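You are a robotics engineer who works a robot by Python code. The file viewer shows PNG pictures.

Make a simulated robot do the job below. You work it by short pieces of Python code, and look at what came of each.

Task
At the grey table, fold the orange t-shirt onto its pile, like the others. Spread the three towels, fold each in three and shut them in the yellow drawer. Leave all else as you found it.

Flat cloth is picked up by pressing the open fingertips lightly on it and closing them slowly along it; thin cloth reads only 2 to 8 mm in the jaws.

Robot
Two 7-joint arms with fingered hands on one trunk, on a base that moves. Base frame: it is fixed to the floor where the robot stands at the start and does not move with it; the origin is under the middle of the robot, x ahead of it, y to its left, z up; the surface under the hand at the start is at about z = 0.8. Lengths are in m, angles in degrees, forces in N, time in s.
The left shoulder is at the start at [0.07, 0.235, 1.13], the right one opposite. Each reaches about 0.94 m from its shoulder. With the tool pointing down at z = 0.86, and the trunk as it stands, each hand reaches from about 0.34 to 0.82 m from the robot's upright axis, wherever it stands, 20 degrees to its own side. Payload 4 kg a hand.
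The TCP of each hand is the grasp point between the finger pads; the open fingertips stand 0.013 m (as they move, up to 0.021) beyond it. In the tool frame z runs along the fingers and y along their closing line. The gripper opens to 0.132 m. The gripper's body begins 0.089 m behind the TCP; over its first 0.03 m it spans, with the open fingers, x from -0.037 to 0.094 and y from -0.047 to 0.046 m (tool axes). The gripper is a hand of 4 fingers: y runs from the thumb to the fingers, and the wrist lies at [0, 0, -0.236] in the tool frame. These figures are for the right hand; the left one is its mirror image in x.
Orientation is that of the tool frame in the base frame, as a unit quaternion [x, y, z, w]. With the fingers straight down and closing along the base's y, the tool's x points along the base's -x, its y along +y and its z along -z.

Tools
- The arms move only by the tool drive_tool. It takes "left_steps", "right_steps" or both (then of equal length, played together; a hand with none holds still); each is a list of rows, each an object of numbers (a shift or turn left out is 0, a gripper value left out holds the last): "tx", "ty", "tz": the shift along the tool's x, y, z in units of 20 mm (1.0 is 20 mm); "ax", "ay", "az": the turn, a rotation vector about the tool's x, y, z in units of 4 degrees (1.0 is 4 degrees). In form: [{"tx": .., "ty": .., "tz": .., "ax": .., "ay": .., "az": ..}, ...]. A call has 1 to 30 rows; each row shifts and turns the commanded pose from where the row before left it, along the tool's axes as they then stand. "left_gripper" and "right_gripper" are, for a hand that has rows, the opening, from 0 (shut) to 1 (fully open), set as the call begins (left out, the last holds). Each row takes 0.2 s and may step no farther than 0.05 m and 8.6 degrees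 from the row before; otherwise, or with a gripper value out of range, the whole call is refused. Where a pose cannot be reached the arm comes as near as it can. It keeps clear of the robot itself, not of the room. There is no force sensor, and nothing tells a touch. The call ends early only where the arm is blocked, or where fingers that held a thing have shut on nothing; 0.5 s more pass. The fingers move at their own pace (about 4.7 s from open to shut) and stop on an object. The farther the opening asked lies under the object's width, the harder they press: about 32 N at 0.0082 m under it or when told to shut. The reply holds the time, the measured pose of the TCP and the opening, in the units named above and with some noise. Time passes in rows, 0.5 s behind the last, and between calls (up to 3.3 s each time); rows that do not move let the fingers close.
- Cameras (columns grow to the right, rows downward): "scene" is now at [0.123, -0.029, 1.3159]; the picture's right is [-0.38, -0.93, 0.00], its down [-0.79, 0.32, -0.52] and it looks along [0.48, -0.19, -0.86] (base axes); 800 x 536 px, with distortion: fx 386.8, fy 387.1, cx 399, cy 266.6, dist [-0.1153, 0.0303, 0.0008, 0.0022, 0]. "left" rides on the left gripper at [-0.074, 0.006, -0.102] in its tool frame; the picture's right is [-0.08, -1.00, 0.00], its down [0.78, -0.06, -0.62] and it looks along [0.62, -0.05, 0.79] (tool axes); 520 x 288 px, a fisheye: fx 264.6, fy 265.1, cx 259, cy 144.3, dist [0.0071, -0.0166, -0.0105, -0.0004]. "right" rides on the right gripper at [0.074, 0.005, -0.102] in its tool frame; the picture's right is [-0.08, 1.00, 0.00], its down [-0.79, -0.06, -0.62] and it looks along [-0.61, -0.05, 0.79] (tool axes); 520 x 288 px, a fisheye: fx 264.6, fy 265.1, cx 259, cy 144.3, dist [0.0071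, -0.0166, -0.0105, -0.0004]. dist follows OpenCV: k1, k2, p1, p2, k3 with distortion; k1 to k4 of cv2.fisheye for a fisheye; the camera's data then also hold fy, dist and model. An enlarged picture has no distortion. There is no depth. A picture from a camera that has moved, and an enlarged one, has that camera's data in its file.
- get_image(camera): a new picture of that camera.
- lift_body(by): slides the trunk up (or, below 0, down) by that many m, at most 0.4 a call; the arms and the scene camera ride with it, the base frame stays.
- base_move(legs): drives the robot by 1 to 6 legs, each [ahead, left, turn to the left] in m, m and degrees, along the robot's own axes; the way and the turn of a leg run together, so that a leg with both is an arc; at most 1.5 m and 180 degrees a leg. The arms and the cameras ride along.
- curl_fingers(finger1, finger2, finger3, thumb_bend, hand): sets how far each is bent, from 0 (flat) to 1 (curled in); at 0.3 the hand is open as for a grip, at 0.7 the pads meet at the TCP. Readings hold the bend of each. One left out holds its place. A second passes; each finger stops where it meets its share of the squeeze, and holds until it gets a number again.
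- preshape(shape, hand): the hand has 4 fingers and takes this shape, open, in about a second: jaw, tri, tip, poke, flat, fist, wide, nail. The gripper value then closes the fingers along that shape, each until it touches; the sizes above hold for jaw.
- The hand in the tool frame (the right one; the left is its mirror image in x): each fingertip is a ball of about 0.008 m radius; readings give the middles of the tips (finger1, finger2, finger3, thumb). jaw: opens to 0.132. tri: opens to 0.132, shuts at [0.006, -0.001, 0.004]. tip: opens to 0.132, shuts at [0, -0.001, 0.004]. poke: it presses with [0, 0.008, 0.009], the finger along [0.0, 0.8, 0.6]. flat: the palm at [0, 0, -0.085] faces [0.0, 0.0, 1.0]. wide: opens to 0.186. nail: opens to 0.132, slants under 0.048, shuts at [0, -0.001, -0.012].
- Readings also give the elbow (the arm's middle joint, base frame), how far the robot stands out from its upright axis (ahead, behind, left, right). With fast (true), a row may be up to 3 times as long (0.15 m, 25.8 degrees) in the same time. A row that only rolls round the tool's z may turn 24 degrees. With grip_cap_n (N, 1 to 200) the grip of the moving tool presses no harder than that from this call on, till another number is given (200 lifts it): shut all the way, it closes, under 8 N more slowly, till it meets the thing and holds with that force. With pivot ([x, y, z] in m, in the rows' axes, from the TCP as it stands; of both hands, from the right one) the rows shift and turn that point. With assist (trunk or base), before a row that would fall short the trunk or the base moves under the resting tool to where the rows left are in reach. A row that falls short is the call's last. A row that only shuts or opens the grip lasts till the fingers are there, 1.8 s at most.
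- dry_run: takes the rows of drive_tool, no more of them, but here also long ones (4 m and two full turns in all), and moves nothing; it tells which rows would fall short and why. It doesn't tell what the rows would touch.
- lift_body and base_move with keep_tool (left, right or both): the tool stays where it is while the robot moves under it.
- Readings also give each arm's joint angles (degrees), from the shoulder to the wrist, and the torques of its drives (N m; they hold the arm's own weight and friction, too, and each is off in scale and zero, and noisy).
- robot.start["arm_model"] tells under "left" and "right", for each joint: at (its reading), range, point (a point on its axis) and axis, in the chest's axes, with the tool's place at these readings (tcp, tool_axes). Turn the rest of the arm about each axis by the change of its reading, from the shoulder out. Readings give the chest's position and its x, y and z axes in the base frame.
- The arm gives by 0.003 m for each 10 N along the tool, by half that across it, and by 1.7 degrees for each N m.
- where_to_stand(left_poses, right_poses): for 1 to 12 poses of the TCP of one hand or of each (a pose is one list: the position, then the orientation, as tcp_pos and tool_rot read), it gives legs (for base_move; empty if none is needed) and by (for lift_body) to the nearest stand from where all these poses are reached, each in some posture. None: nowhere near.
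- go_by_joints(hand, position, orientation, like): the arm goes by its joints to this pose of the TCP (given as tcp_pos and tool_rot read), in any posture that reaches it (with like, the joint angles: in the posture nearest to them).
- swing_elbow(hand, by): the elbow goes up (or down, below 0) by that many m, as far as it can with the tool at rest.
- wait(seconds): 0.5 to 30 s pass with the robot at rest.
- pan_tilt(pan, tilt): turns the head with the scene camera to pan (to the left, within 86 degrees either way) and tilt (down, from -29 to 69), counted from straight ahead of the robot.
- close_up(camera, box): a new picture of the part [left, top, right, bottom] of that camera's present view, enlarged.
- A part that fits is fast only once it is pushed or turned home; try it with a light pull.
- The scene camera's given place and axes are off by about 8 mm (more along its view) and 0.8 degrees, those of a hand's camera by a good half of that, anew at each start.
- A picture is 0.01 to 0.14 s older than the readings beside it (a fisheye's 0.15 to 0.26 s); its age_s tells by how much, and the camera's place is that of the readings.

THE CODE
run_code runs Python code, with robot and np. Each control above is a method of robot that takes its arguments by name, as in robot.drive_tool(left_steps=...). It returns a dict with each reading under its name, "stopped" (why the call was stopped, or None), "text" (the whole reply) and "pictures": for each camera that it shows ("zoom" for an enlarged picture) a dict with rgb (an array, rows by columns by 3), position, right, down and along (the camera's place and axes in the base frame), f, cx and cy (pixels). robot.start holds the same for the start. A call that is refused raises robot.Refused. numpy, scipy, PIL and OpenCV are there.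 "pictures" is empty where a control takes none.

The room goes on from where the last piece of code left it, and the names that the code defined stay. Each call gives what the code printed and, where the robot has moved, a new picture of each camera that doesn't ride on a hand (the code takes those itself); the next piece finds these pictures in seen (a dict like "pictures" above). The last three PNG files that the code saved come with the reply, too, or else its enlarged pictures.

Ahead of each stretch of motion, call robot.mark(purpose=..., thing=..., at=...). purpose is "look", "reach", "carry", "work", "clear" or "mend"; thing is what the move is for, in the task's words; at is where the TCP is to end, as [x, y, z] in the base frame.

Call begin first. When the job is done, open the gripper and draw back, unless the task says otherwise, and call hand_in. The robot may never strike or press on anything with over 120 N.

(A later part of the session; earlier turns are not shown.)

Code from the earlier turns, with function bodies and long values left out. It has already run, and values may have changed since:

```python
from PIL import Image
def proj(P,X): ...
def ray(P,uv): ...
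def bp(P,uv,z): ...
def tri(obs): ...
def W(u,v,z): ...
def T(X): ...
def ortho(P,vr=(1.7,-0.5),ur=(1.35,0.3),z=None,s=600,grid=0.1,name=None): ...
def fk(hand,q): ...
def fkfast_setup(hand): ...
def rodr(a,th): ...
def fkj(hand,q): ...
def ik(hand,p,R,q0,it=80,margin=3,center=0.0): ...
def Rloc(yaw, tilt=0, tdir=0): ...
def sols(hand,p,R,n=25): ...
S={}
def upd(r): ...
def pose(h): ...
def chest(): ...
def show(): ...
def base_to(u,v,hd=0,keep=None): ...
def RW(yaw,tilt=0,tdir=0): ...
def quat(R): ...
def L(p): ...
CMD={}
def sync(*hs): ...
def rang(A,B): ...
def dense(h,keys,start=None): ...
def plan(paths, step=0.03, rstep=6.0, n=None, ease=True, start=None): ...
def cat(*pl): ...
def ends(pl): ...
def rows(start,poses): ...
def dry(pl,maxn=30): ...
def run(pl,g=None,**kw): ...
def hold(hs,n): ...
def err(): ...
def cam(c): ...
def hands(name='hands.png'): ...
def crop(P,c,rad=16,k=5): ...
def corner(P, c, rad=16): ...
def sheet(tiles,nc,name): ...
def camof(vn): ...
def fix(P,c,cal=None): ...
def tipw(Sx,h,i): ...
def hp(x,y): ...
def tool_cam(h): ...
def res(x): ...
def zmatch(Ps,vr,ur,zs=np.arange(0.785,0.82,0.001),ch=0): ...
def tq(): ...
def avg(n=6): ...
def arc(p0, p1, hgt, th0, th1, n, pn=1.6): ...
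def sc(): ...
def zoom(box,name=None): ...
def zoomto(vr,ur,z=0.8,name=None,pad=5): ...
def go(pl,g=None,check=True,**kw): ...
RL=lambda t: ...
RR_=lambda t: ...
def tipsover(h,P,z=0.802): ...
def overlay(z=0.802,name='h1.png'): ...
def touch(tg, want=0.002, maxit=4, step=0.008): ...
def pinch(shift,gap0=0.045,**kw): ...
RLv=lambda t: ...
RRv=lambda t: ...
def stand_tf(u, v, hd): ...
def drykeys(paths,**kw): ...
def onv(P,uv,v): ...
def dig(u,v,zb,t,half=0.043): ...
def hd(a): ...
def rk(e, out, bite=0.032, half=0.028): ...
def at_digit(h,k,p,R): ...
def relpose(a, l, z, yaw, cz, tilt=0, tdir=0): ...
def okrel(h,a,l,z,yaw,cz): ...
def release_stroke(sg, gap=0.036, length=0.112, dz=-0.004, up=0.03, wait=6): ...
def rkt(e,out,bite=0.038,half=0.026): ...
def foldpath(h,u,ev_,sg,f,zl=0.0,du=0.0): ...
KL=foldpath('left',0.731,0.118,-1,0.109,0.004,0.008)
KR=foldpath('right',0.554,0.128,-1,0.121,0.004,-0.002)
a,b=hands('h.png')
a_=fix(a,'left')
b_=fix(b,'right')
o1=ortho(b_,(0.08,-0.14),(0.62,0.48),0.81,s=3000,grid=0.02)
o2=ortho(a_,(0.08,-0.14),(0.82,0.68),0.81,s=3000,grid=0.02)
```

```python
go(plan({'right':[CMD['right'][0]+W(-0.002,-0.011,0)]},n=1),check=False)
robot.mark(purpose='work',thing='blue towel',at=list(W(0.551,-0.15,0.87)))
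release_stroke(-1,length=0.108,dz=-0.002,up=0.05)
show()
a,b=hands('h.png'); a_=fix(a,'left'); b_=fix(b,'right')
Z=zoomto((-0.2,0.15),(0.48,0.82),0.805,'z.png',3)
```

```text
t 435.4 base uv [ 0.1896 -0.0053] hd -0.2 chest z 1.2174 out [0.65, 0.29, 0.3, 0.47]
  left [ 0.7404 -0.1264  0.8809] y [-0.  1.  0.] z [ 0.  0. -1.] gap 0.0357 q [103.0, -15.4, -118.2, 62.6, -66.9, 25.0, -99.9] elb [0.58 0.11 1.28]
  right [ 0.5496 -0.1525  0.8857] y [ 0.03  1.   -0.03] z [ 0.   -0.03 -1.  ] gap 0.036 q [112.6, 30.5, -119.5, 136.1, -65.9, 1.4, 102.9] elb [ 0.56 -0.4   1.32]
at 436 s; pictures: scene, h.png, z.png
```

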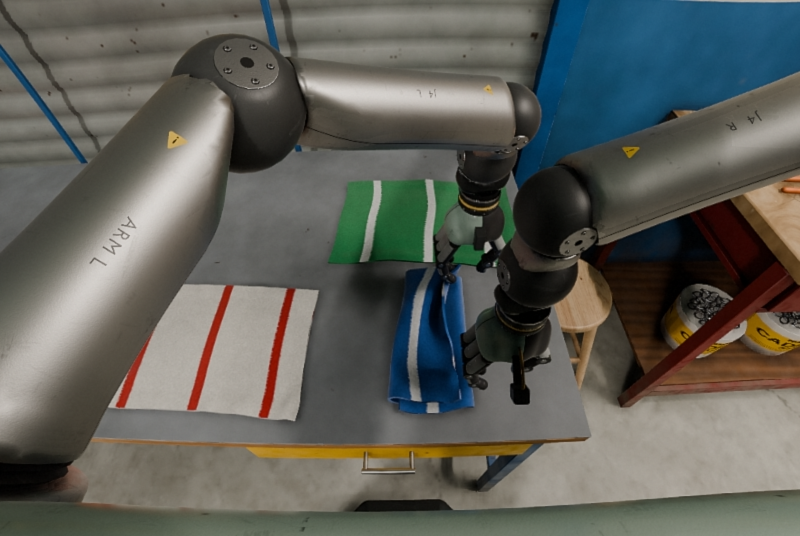

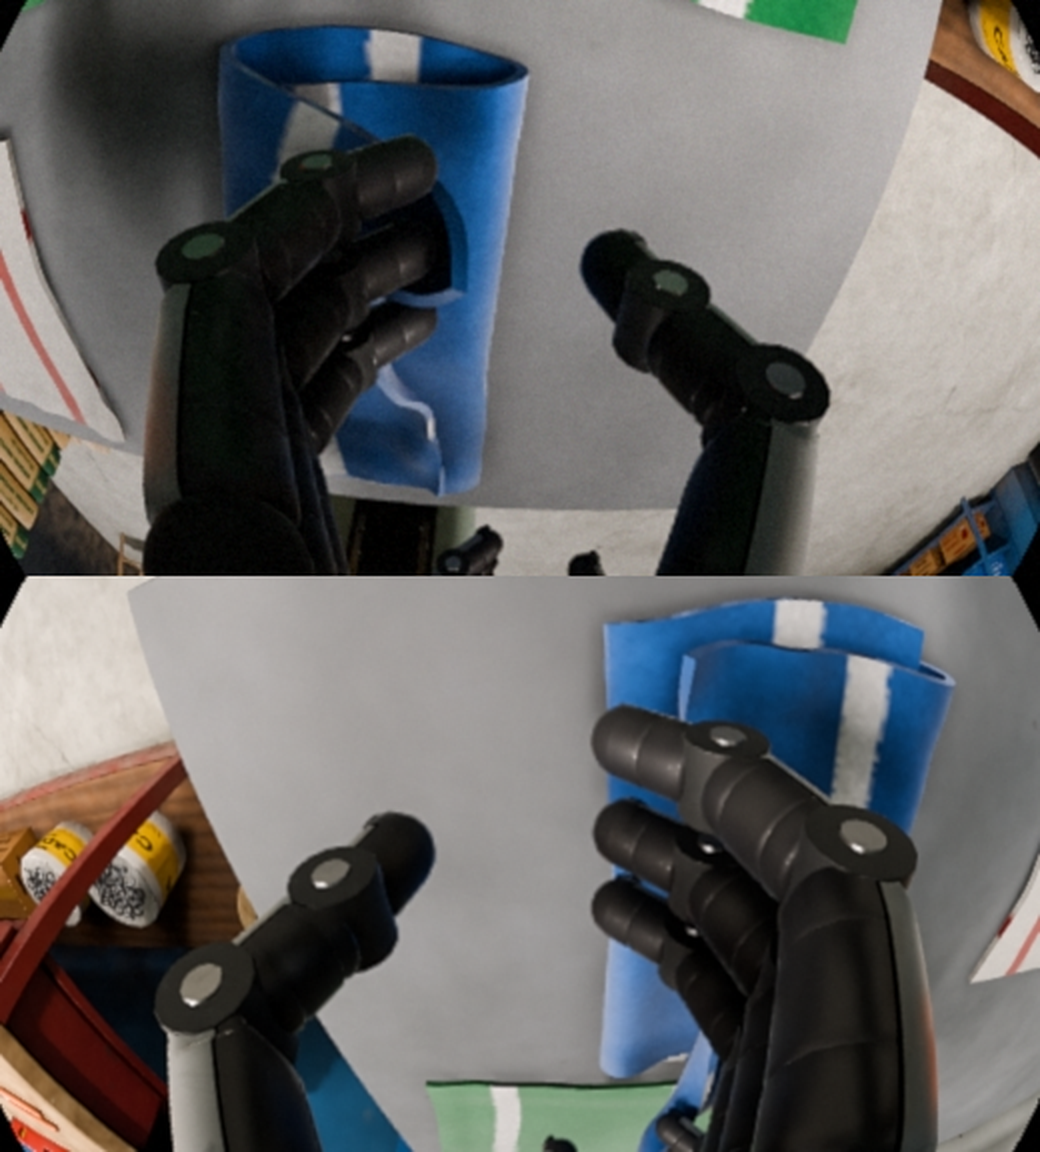

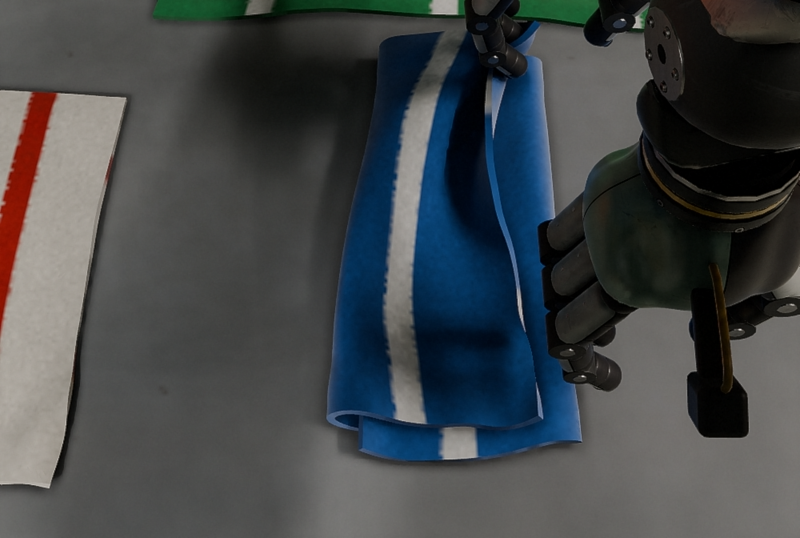

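```python
robot.mark(purpose='mend',thing='blue towel',at=list(W(0.745,-0.13,0.85)))
go(plan({'left':[W(0.746,-0.131,0.848)]},n=8,ease=False),g={'left':0.08})
err()
a,b=hands('h.png')
Z=zoomto((-0.2,0.05),(0.62,0.84),0.81,'z.png',3)
```

```text
err left [ 1.8  0.3 -0.7] 0.3 gap 0.0787 tips [[-0.0224, 0.0475, 0.0044], [-0.0004, 0.0471, 0.0051], [0.0233, 0.0481, 0.0064], [0.0001, -0.0489, 0.0039]]
  err right [-0.4 -0.6 -0.4] 0.4 gap 0.036 tips [[0.0232, 0.0255, 0.0054], [-0.0001, 0.0256, 0.0055], [-0.023, 0.0263, 0.0048], [0.0, -0.0281, 0.0042]]
at 438 s; pictures: scene, h.png, z.png
```

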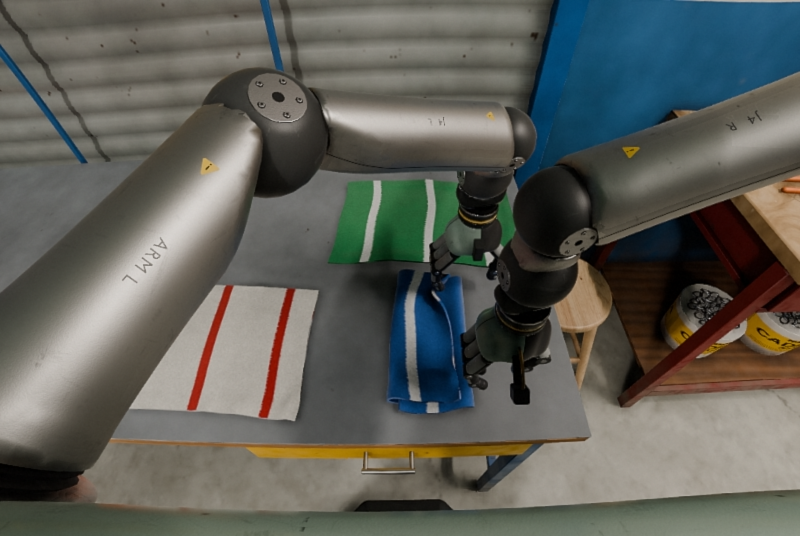

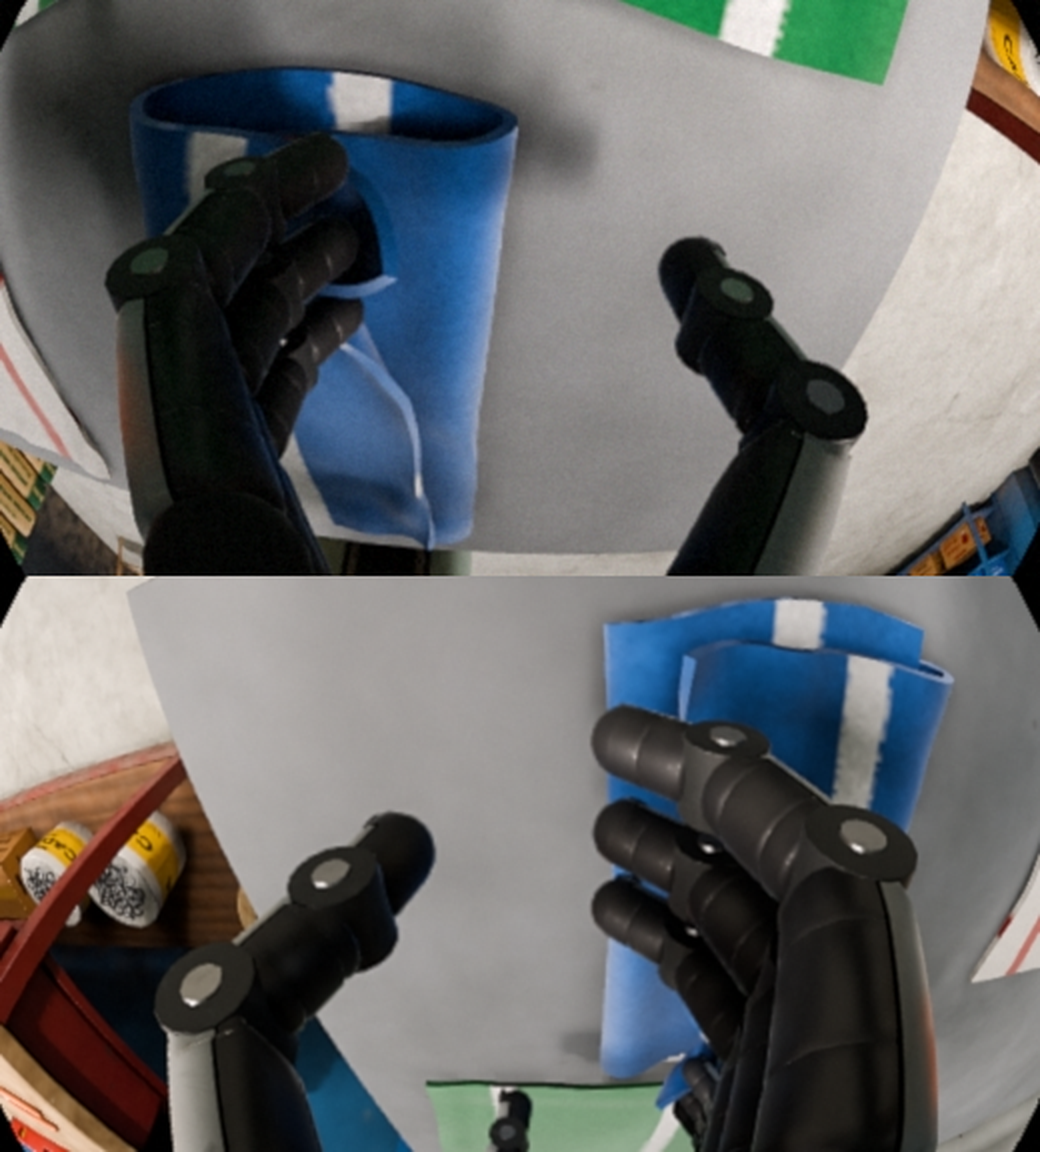

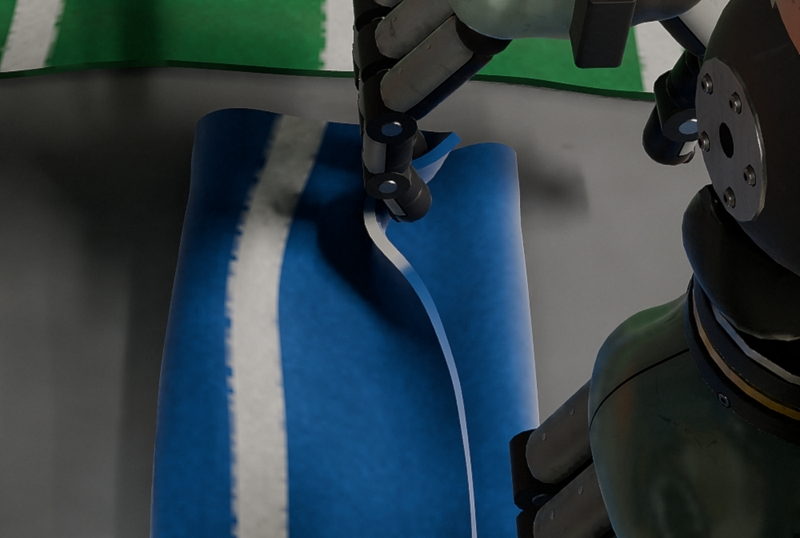

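```python
print({k:v for k,v in S.items() if 'bend' in k})
r=upd(robot.curl_fingers(finger3=0.68,hand='left')); print(r['stopped']); err()
a,b=hands('h.png')
Z=zoomto((-0.2,0.05),(0.62,0.84),0.81,'z.png',3)
```

```text
{'left_bend': [0.46, 0.46, 0.46, 0.47], 'right_bend': [0.59, 0.59, 0.59, 0.59]}
None
  err left [ 1.8  0.3 -0.6] 0.2 gap 0.0846 tips [[-0.0224, 0.0475, 0.0044], [-0.0004, 0.0471, 0.0051], [0.0224, 0.0198, 0.0069], [0.0001, -0.0489, 0.0039]]
  err right [-0.4 -0.6 -0.4] 0.4 gap 0.036 tips [[0.0232, 0.0255, 0.0054], [-0.0001, 0.0256, 0.0055], [-0.023, 0.0263, 0.0048], [0.0, -0.0281, 0.0042]]
at 439 s; pictures: scene, h.png, z.png
```

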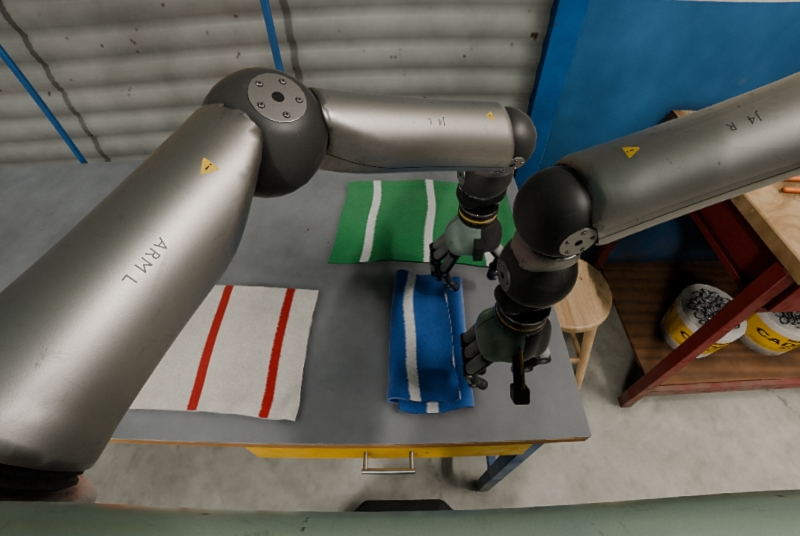

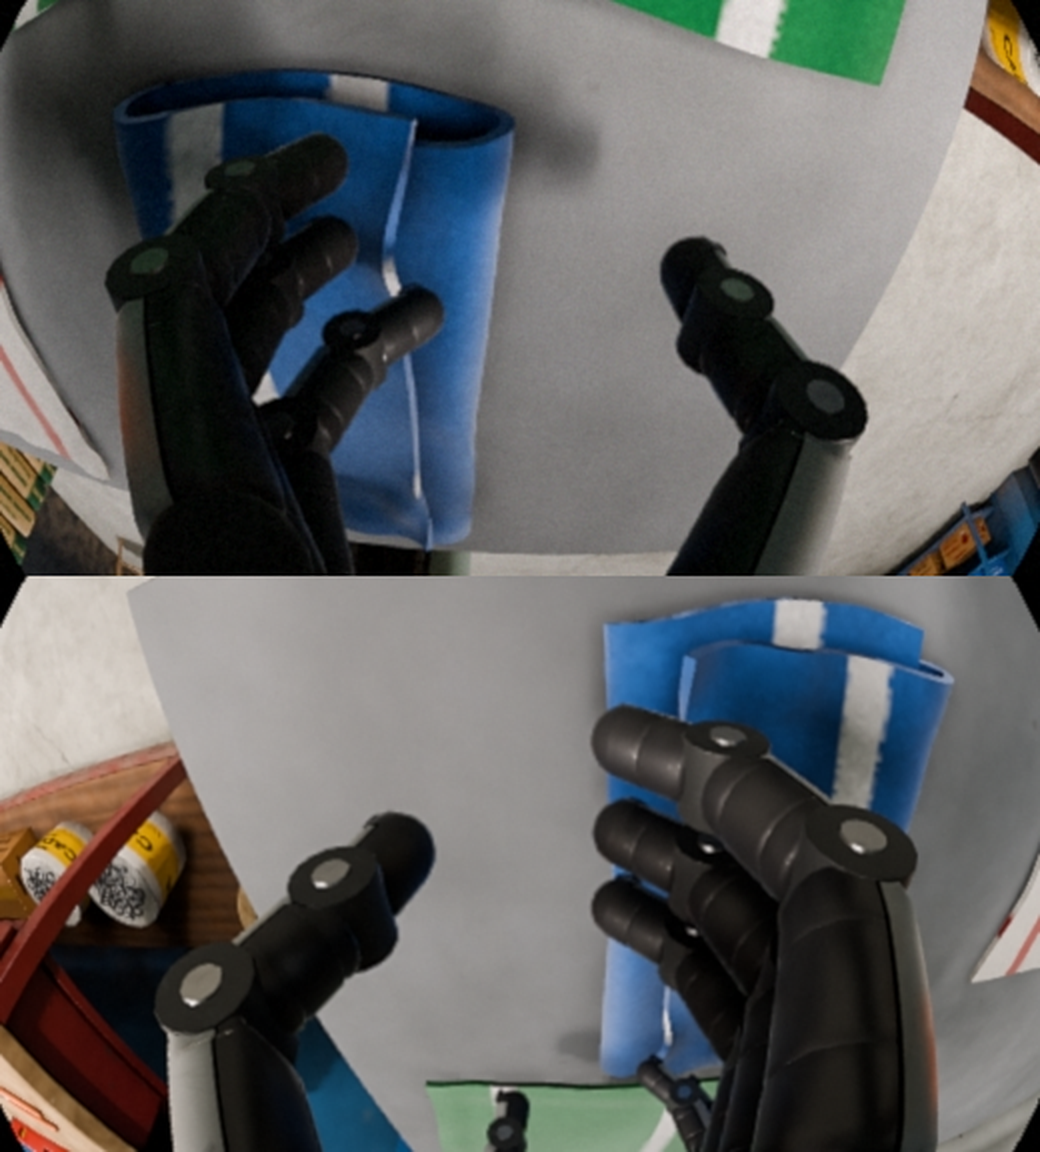

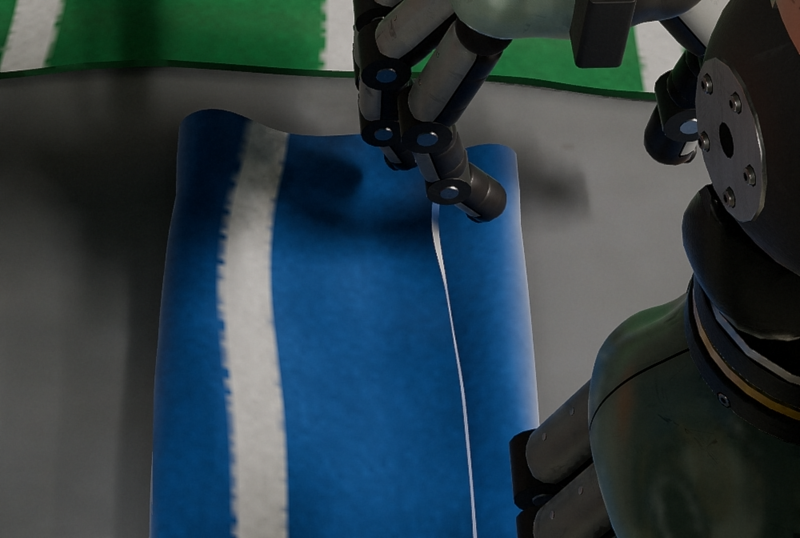

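```python
robot.mark(purpose='reach',thing='green towel',at=list(W(1.05,0.108,0.815)))
go(plan({'left':[W(0.75,-0.125,0.89),W(0.81,0.005,0.895)],'right':[W(0.56,-0.12,0.895),(W(0.615,0.02,0.895),RW(86))]},step=0.035),g={'left':0.043,'right':0.043})
Zb=zoomto((-0.2,0.1),(0.48,0.82),0.81,'zb.png',3)
r=base_to(0.415,0.10,0); print(r['stopped']); sync('left','right'); show()
a,b=overlay(0.803,'h.png')
o1=ortho(b,(0.22,0.02),(0.93,0.77),0.804,s=3000,grid=0.02);o2=ortho(a,(0.22,0.02),(1.12,0.96),0.804,s=3000,grid=0.02)
Image.fromarray(np.vstack([o2,o1])).save('o1.png')
```

```text
None
t 444.2 base uv [0.4179 0.096 ] hd 0.2 chest z 1.2183 out [0.72, 0.29, 0.3, 0.31]
  left [1.0345 0.1131 0.8945] y [-0.01  1.    0.  ] z [-0.  0. -1.] gap 0.0428 q [105.4, -1.2, -123.7, 65.0, -64.9, 27.7, -112.1] elb [0.82 0.3  1.29]
  right [0.8372 0.126  0.8955] y [0.07 1.   0.  ] z [ 0.  0. -1.] gap 0.0425 q [108.7, 5.0, -111.7, 108.3, -65.4, 11.2, 106.5] elb [ 0.82 -0.14  1.32]
at 444 s; pictures: scene, zb.png, h.png, o1.png
```

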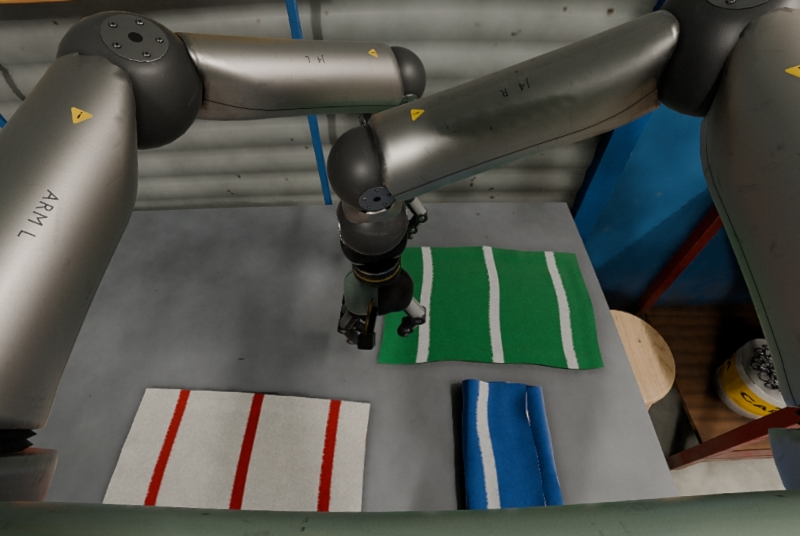

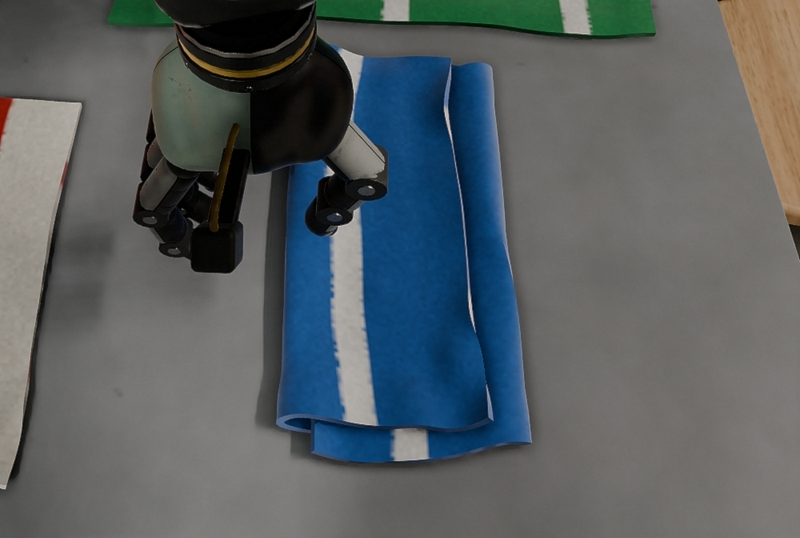

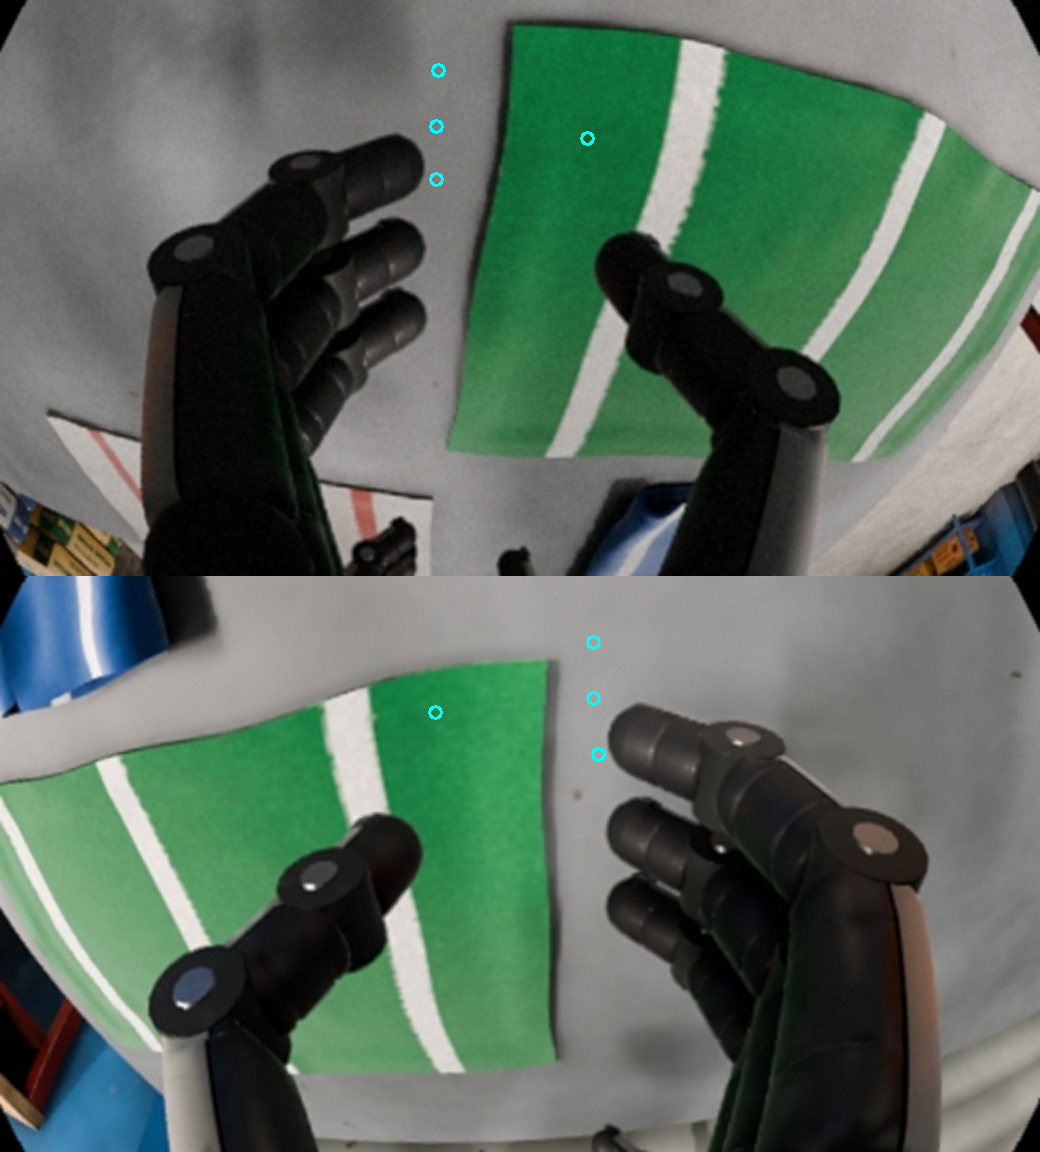

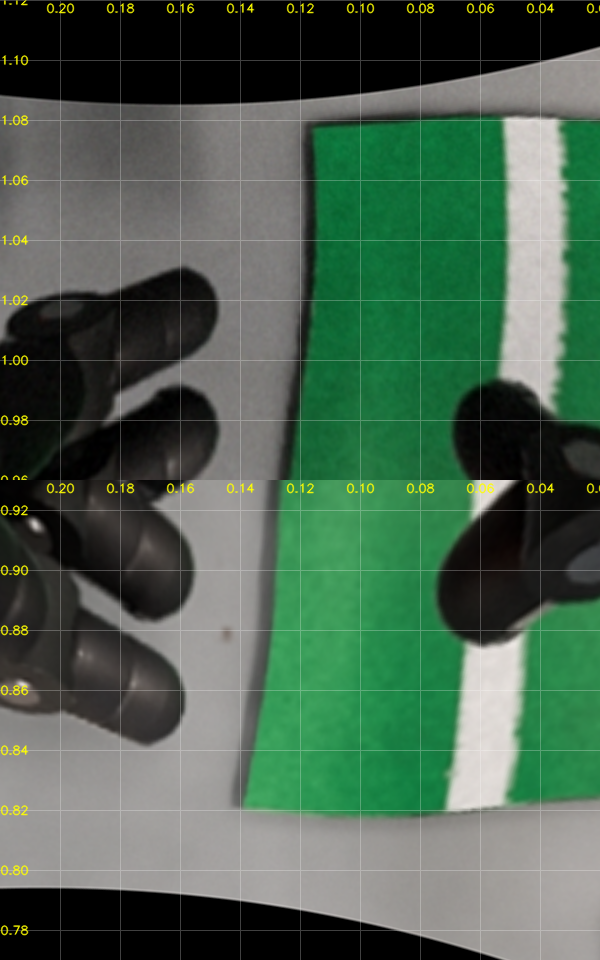

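```python
def rake(E,out,bite=0.041,gap=0.043,zc=None,dz=0.0):
    # E {hand:(u,v)} edge points, out {hand: outward heading}; hands are above
    half=gap/2+0.0105; zc=zc or {'left':0.8095,'right':0.8145}
    tg={h:rk(E[h],out[h],bite,half) for h in E}
    go(plan({h:[(W(*tg[h],zc[h]+dz+0.022),RW(out[h]))] for h in E},step=0.022,ease=False),g={h:gap for h in E})
    touch({h:(tg[h][0],tg[h][1],zc[h]+dz) for h in E},want=0.0025)
    pinch({h:tuple(-hd(out[h])*(gap*0.3)+[0,0,-0.0004]) for h in E},gap0=gap-0.003)
    err()
rake({'left':(1.044,0.1155),'right':(0.855,0.133)},{'left':89,'right':83})
a,b=hands('h.png')
```

```text
give {'left': (np.float64(2.4), np.float64(0.8119)), 'right': (np.float64(2.7), np.float64(0.8172))}
  err left [0.9 0.2 3.1] 0.3 gap 0.0022 tips [[-0.0228, -0.0007, 0.0049], [0.0002, 0.0024, 0.0062], [0.0226, 0.0018, 0.0052], [0.0002, -0.0185, 0.0034]]
  err right [0.5 1.1 2.5] 0.4 gap 0.0081 tips [[0.0226, 0.0, 0.0044], [0.0001, 0.0006, 0.0048], [-0.0229, 0.0024, 0.0041], [0.0001, -0.0205, 0.0015]]
at 449 s; pictures: scene, h.png
```

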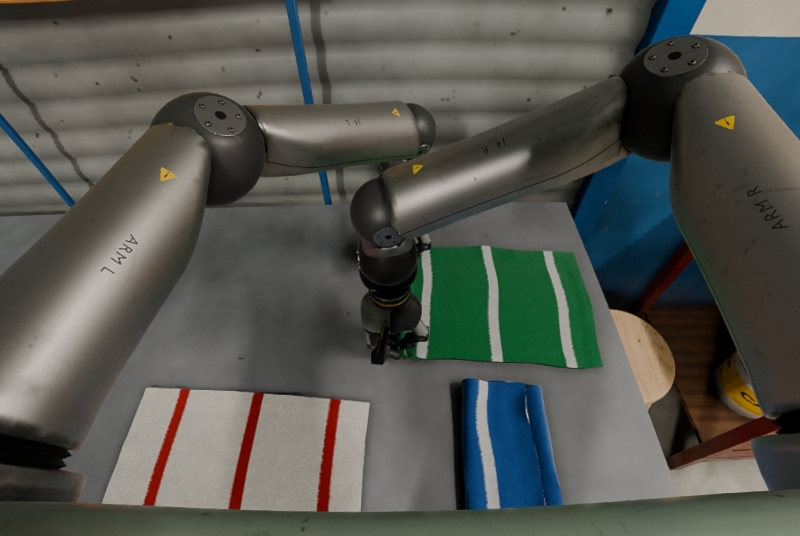

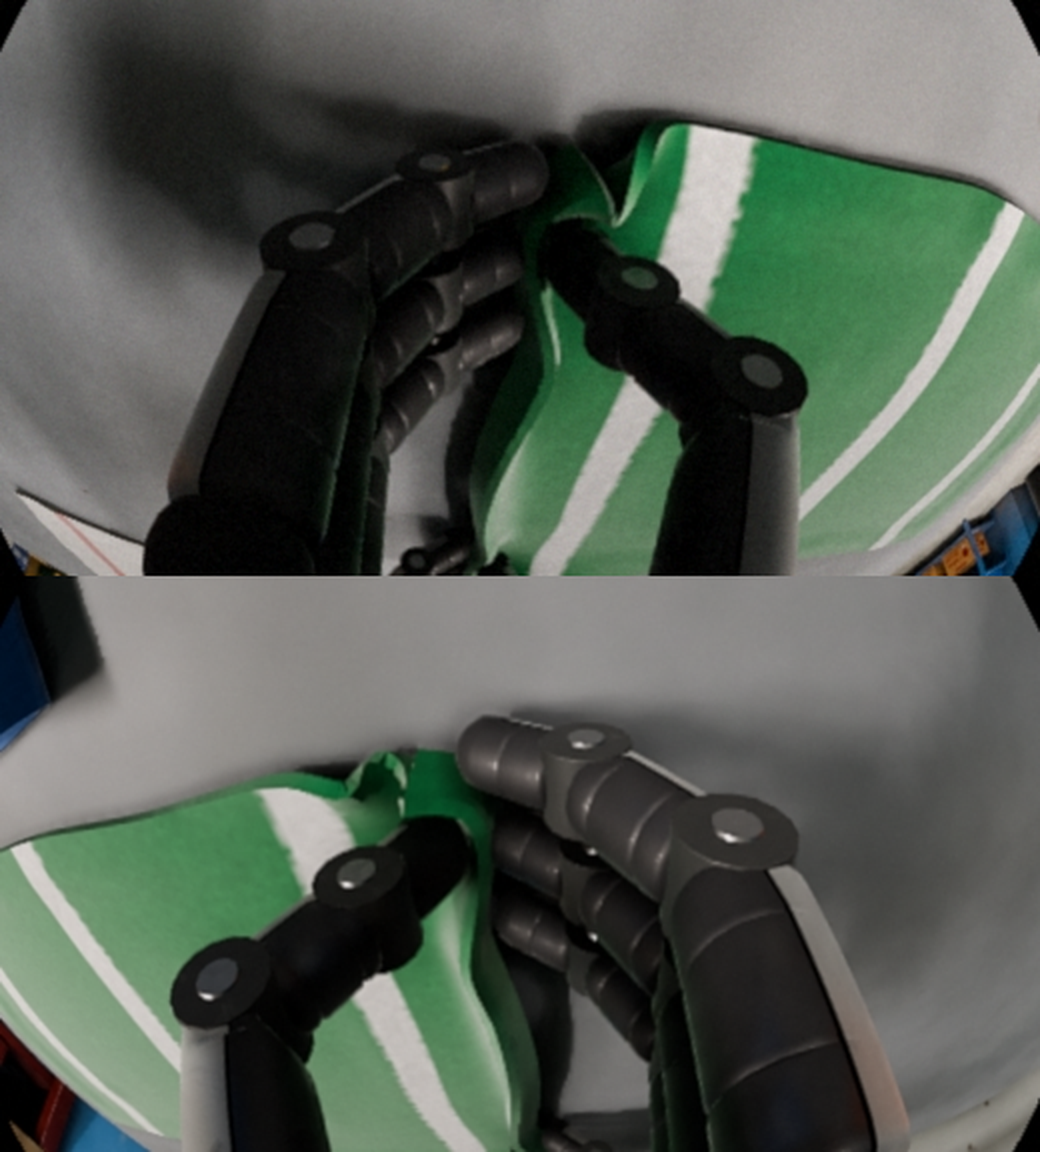

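```python
robot.mark(purpose='carry',thing='green towel',at=list(W(1.04,0.555,0.83)))
l=T(CMD['left'][0]); r_=T(CMD['right'][0])
go(plan({'left':[W(l[0],l[1]+0.015,0.826),(W(1.041,0.256,0.826),RW(90))],'right':[W(r_[0],r_[1]+0.013,0.831),(W(0.852,0.26,0.831),RW(90))]},step=0.025))
err()
r=base_to(0.415,0.392,0); print(r['stopped']); sync('left','right'); show()
P=sc(); ortho(P,(0.7,0.05),(1.15,0.72),0.804,s=1400,grid=0.05,name='o.png')
a,b=hands('h.png')
```

```text
err left [ 0.6 -0.3 -0.6] 0.1 gap 0.0015 tips [[-0.0229, -0.0053, 0.0016], [-0.0008, 0.0044, 0.0062], [0.0235, -0.0032, 0.0023], [-0.0001, -0.0165, 0.0028]]
  err right [ 0.1 -0.2 -1.2] 0.3 gap 0.004 tips [[0.0231, -0.0103, -0.0004], [-0.0004, 0.003, 0.0054], [-0.023, -0.0048, 0.0019], [0.0002, -0.0166, 0.0017]]
None
t 454.8 base uv [0.4114 0.3907] hd -0.1 chest z 1.2182 out [0.73, 0.29, 0.4, 0.31]
  left [1.039  0.5488 0.8257] y [ 0.  1. -0.] z [ 0. -0. -1.] gap 0.0015 q [100.2, 16.2, -126.6, 72.4, -60.1, 18.9, -122.1] elb [0.82 0.7  1.26]
  right [0.8499 0.5531 0.8298] y [ 0.01  1.   -0.  ] z [-0. -0. -1.] gap 0.0037 q [99.3, -18.5, -115.5, 77.9, -63.9, 14.3, 98.2] elb [0.8  0.29 1.26]
at 455 s; pictures: scene, o.png, h.png
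```

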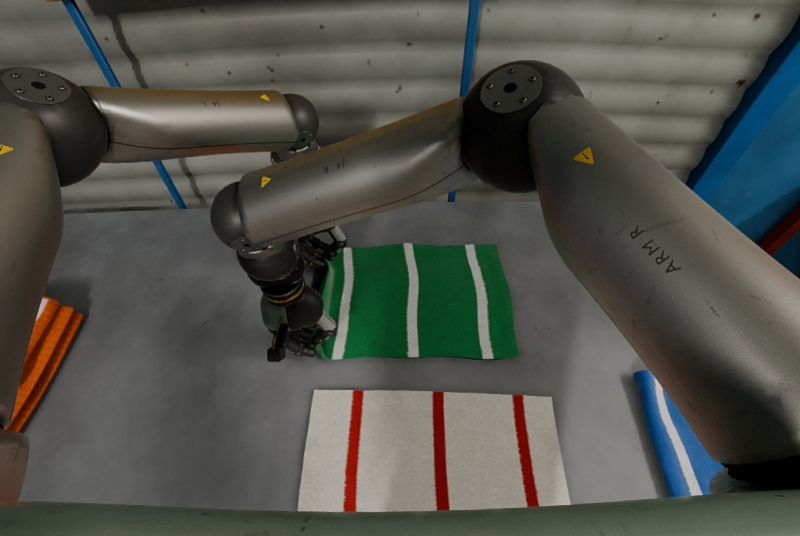

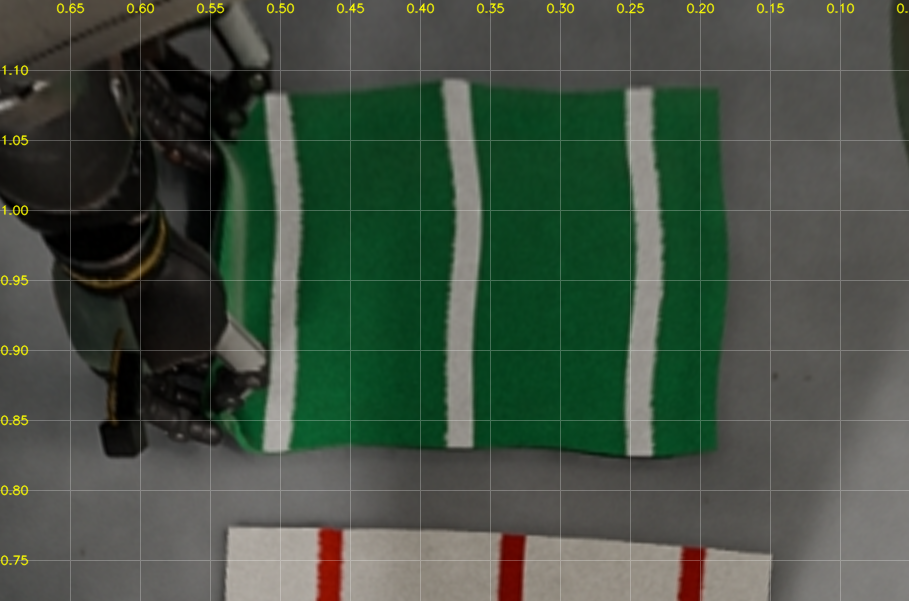

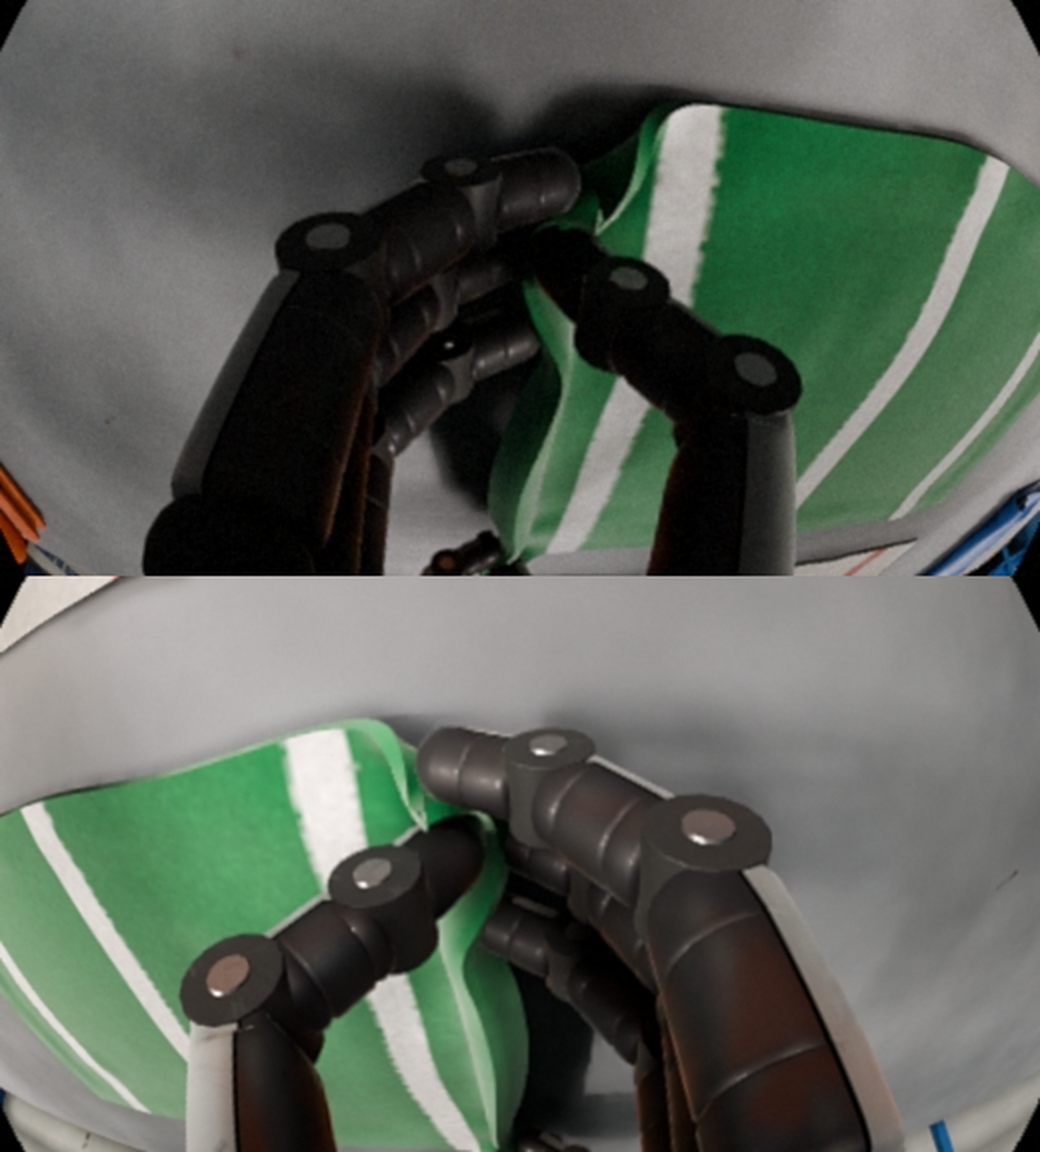

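```python
KL=foldpath('left',1.040,0.572,-1,0.124,0.0,0.007); KR=foldpath('right',0.851,0.573,-1,0.124,0.0,0.006)
KL[0]=KL[0]+W(0,-0.004,0.008); KR[0]=KR[0]+W(0,-0.002,0.008)
robot.mark(purpose='work',thing='green towel',at=list(KL[-1]))
go(plan({'left':KL,'right':KR},step=0.017))
err()
def ends_view(vr,un,uf,z=0.81):
    a,b=hands('h.png'); Ps={'left':fix(a,'left'),'right':fix(b,'right')}
    far,near=sorted(Ps,key=lambda h:-T(pose(h)[0])[0])
    Image.fromarray(np.vstack([ortho(Ps[far],vr,(uf+0.04,uf-0.09),z,s=3000,grid=0.02),ortho(Ps[near],vr,(un+0.09,un-0.04),z,s=3000,grid=0.02)])).save('o1.png')
    return Ps
Ps=ends_view((0.52,0.3),0.828,1.087)
```

```text
err left [-0.  -1.6 -0.5] 0.3 gap 0.0015 tips [[-0.0222, -0.0073, 0.0019], [-0.0008, 0.0044, 0.0062], [0.0235, -0.0032, 0.0023], [-0.0001, -0.0165, 0.0028]]
  err right [ 1.1 -0.3  0.4] 0.2 gap 0.0037 tips [[0.0231, -0.0103, -0.0004], [-0.0004, 0.003, 0.0054], [-0.023, -0.0048, 0.0019], [0.0002, -0.0166, 0.0017]]
at 458 s; pictures: scene, h.png, o1.png
```

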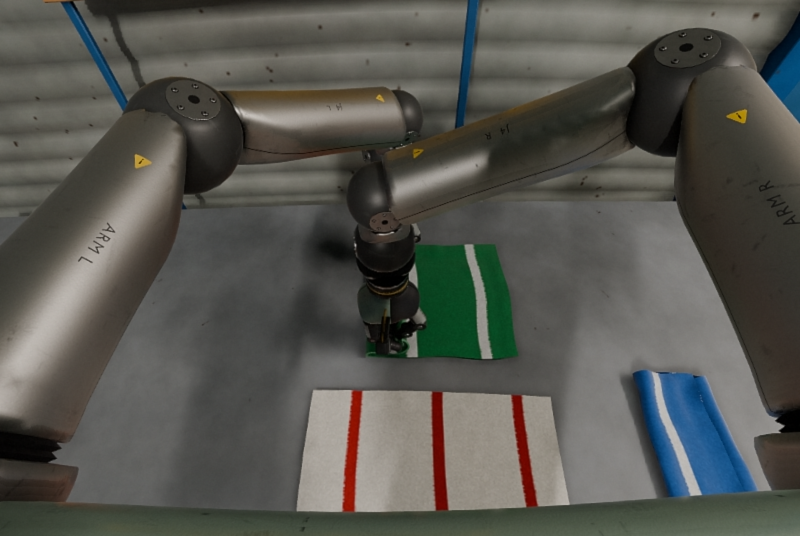

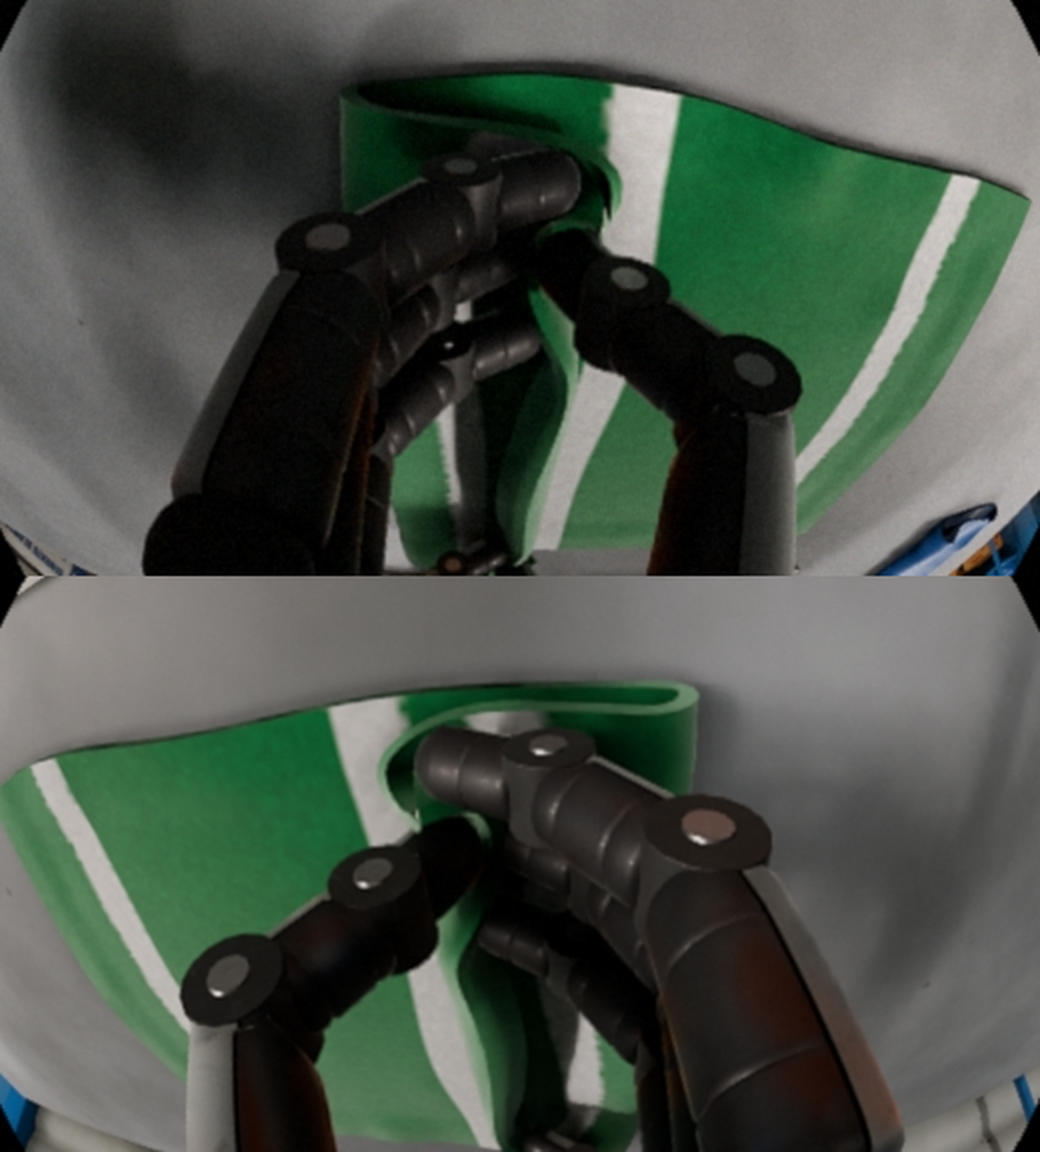

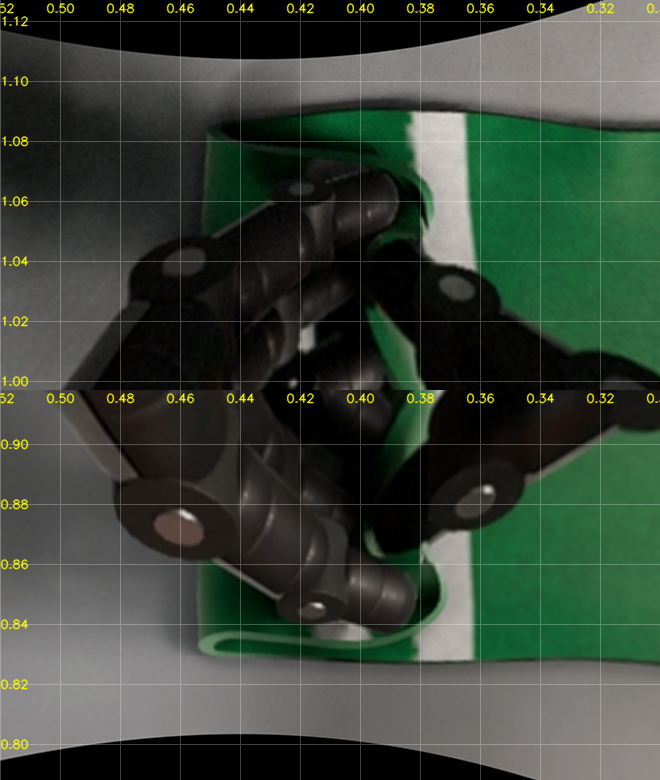

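```python
def release_stroke2(sg,extra,length=0.108,dz=-0.004,tilt=15,up=0.022,gap=0.036):
    yaw=90 if sg<0 else 270; td=270 if sg<0 else 90
    P={h:T(CMD[h][0])+[0,sg*extra[h],0] for h in['left','right']}
    if max(extra.values())>0.002: go(plan({h:[W(*p)] for h,p in P.items()},step=0.009,ease=False),check=False)
    p1=plan({h:[(W(*(p+[0,sg*0.012,dz])),RW(yaw))] for h,p in P.items()},n=6,ease=False)
    f2=np.array([0,gap/2+0.008,0.005]); K={}
    for h,p in P.items():
        f0=W(*(p+[0,sg*0.012,dz]))+RW(yaw)@f2; K[h]=[]
        for s,z,t in [((length-0.012)*0.5,0,tilt*0.55),(length-0.024,0,tilt),(length-0.012,up*0.4,tilt),(length-0.010,up,tilt)]:
            R=RW(yaw,t,td); K[h].append((f0+W(0,sg*s,z)-R@f2,R))
    p2=plan(K,step=0.015,start=ends(p1),ease=False)
    return go(cat(p1,p2),g={'left':gap,'right':gap})
robot.mark(purpose='work',thing='green towel',at=list(W(1.047,0.287,0.86)))
release_stroke2(-1,{'left':0.011,'right':0.016})
show()
a,b=hands('h.png')
Z=zoomto((0.15,0.52),(0.80,1.12),0.805,'z.png',3)
```

```text
t 462.6 base uv [0.4114 0.3906] hd -0.1 chest z 1.2177 out [0.74, 0.29, 0.3, 0.34]
  left [1.0469 0.2866 0.8546] y [ 0.    0.97 -0.26] z [-0.   -0.26 -0.97] gap 0.0366 q [94.4, -8.7, -117.7, 48.2, -56.2, 28.8, -114.3] elb [0.82 0.55 1.23]
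  right [0.8572 0.2837 0.8588] y [-0.    0.97 -0.26] z [ 0.   -0.26 -0.97] gap 0.0363 q [108.5, 9.6, -122.5, 109.4, -71.7, 9.4, 94.6] elb [0.82 0.12 1.31]
at 463 s; pictures: scene, h.png, z.png
```

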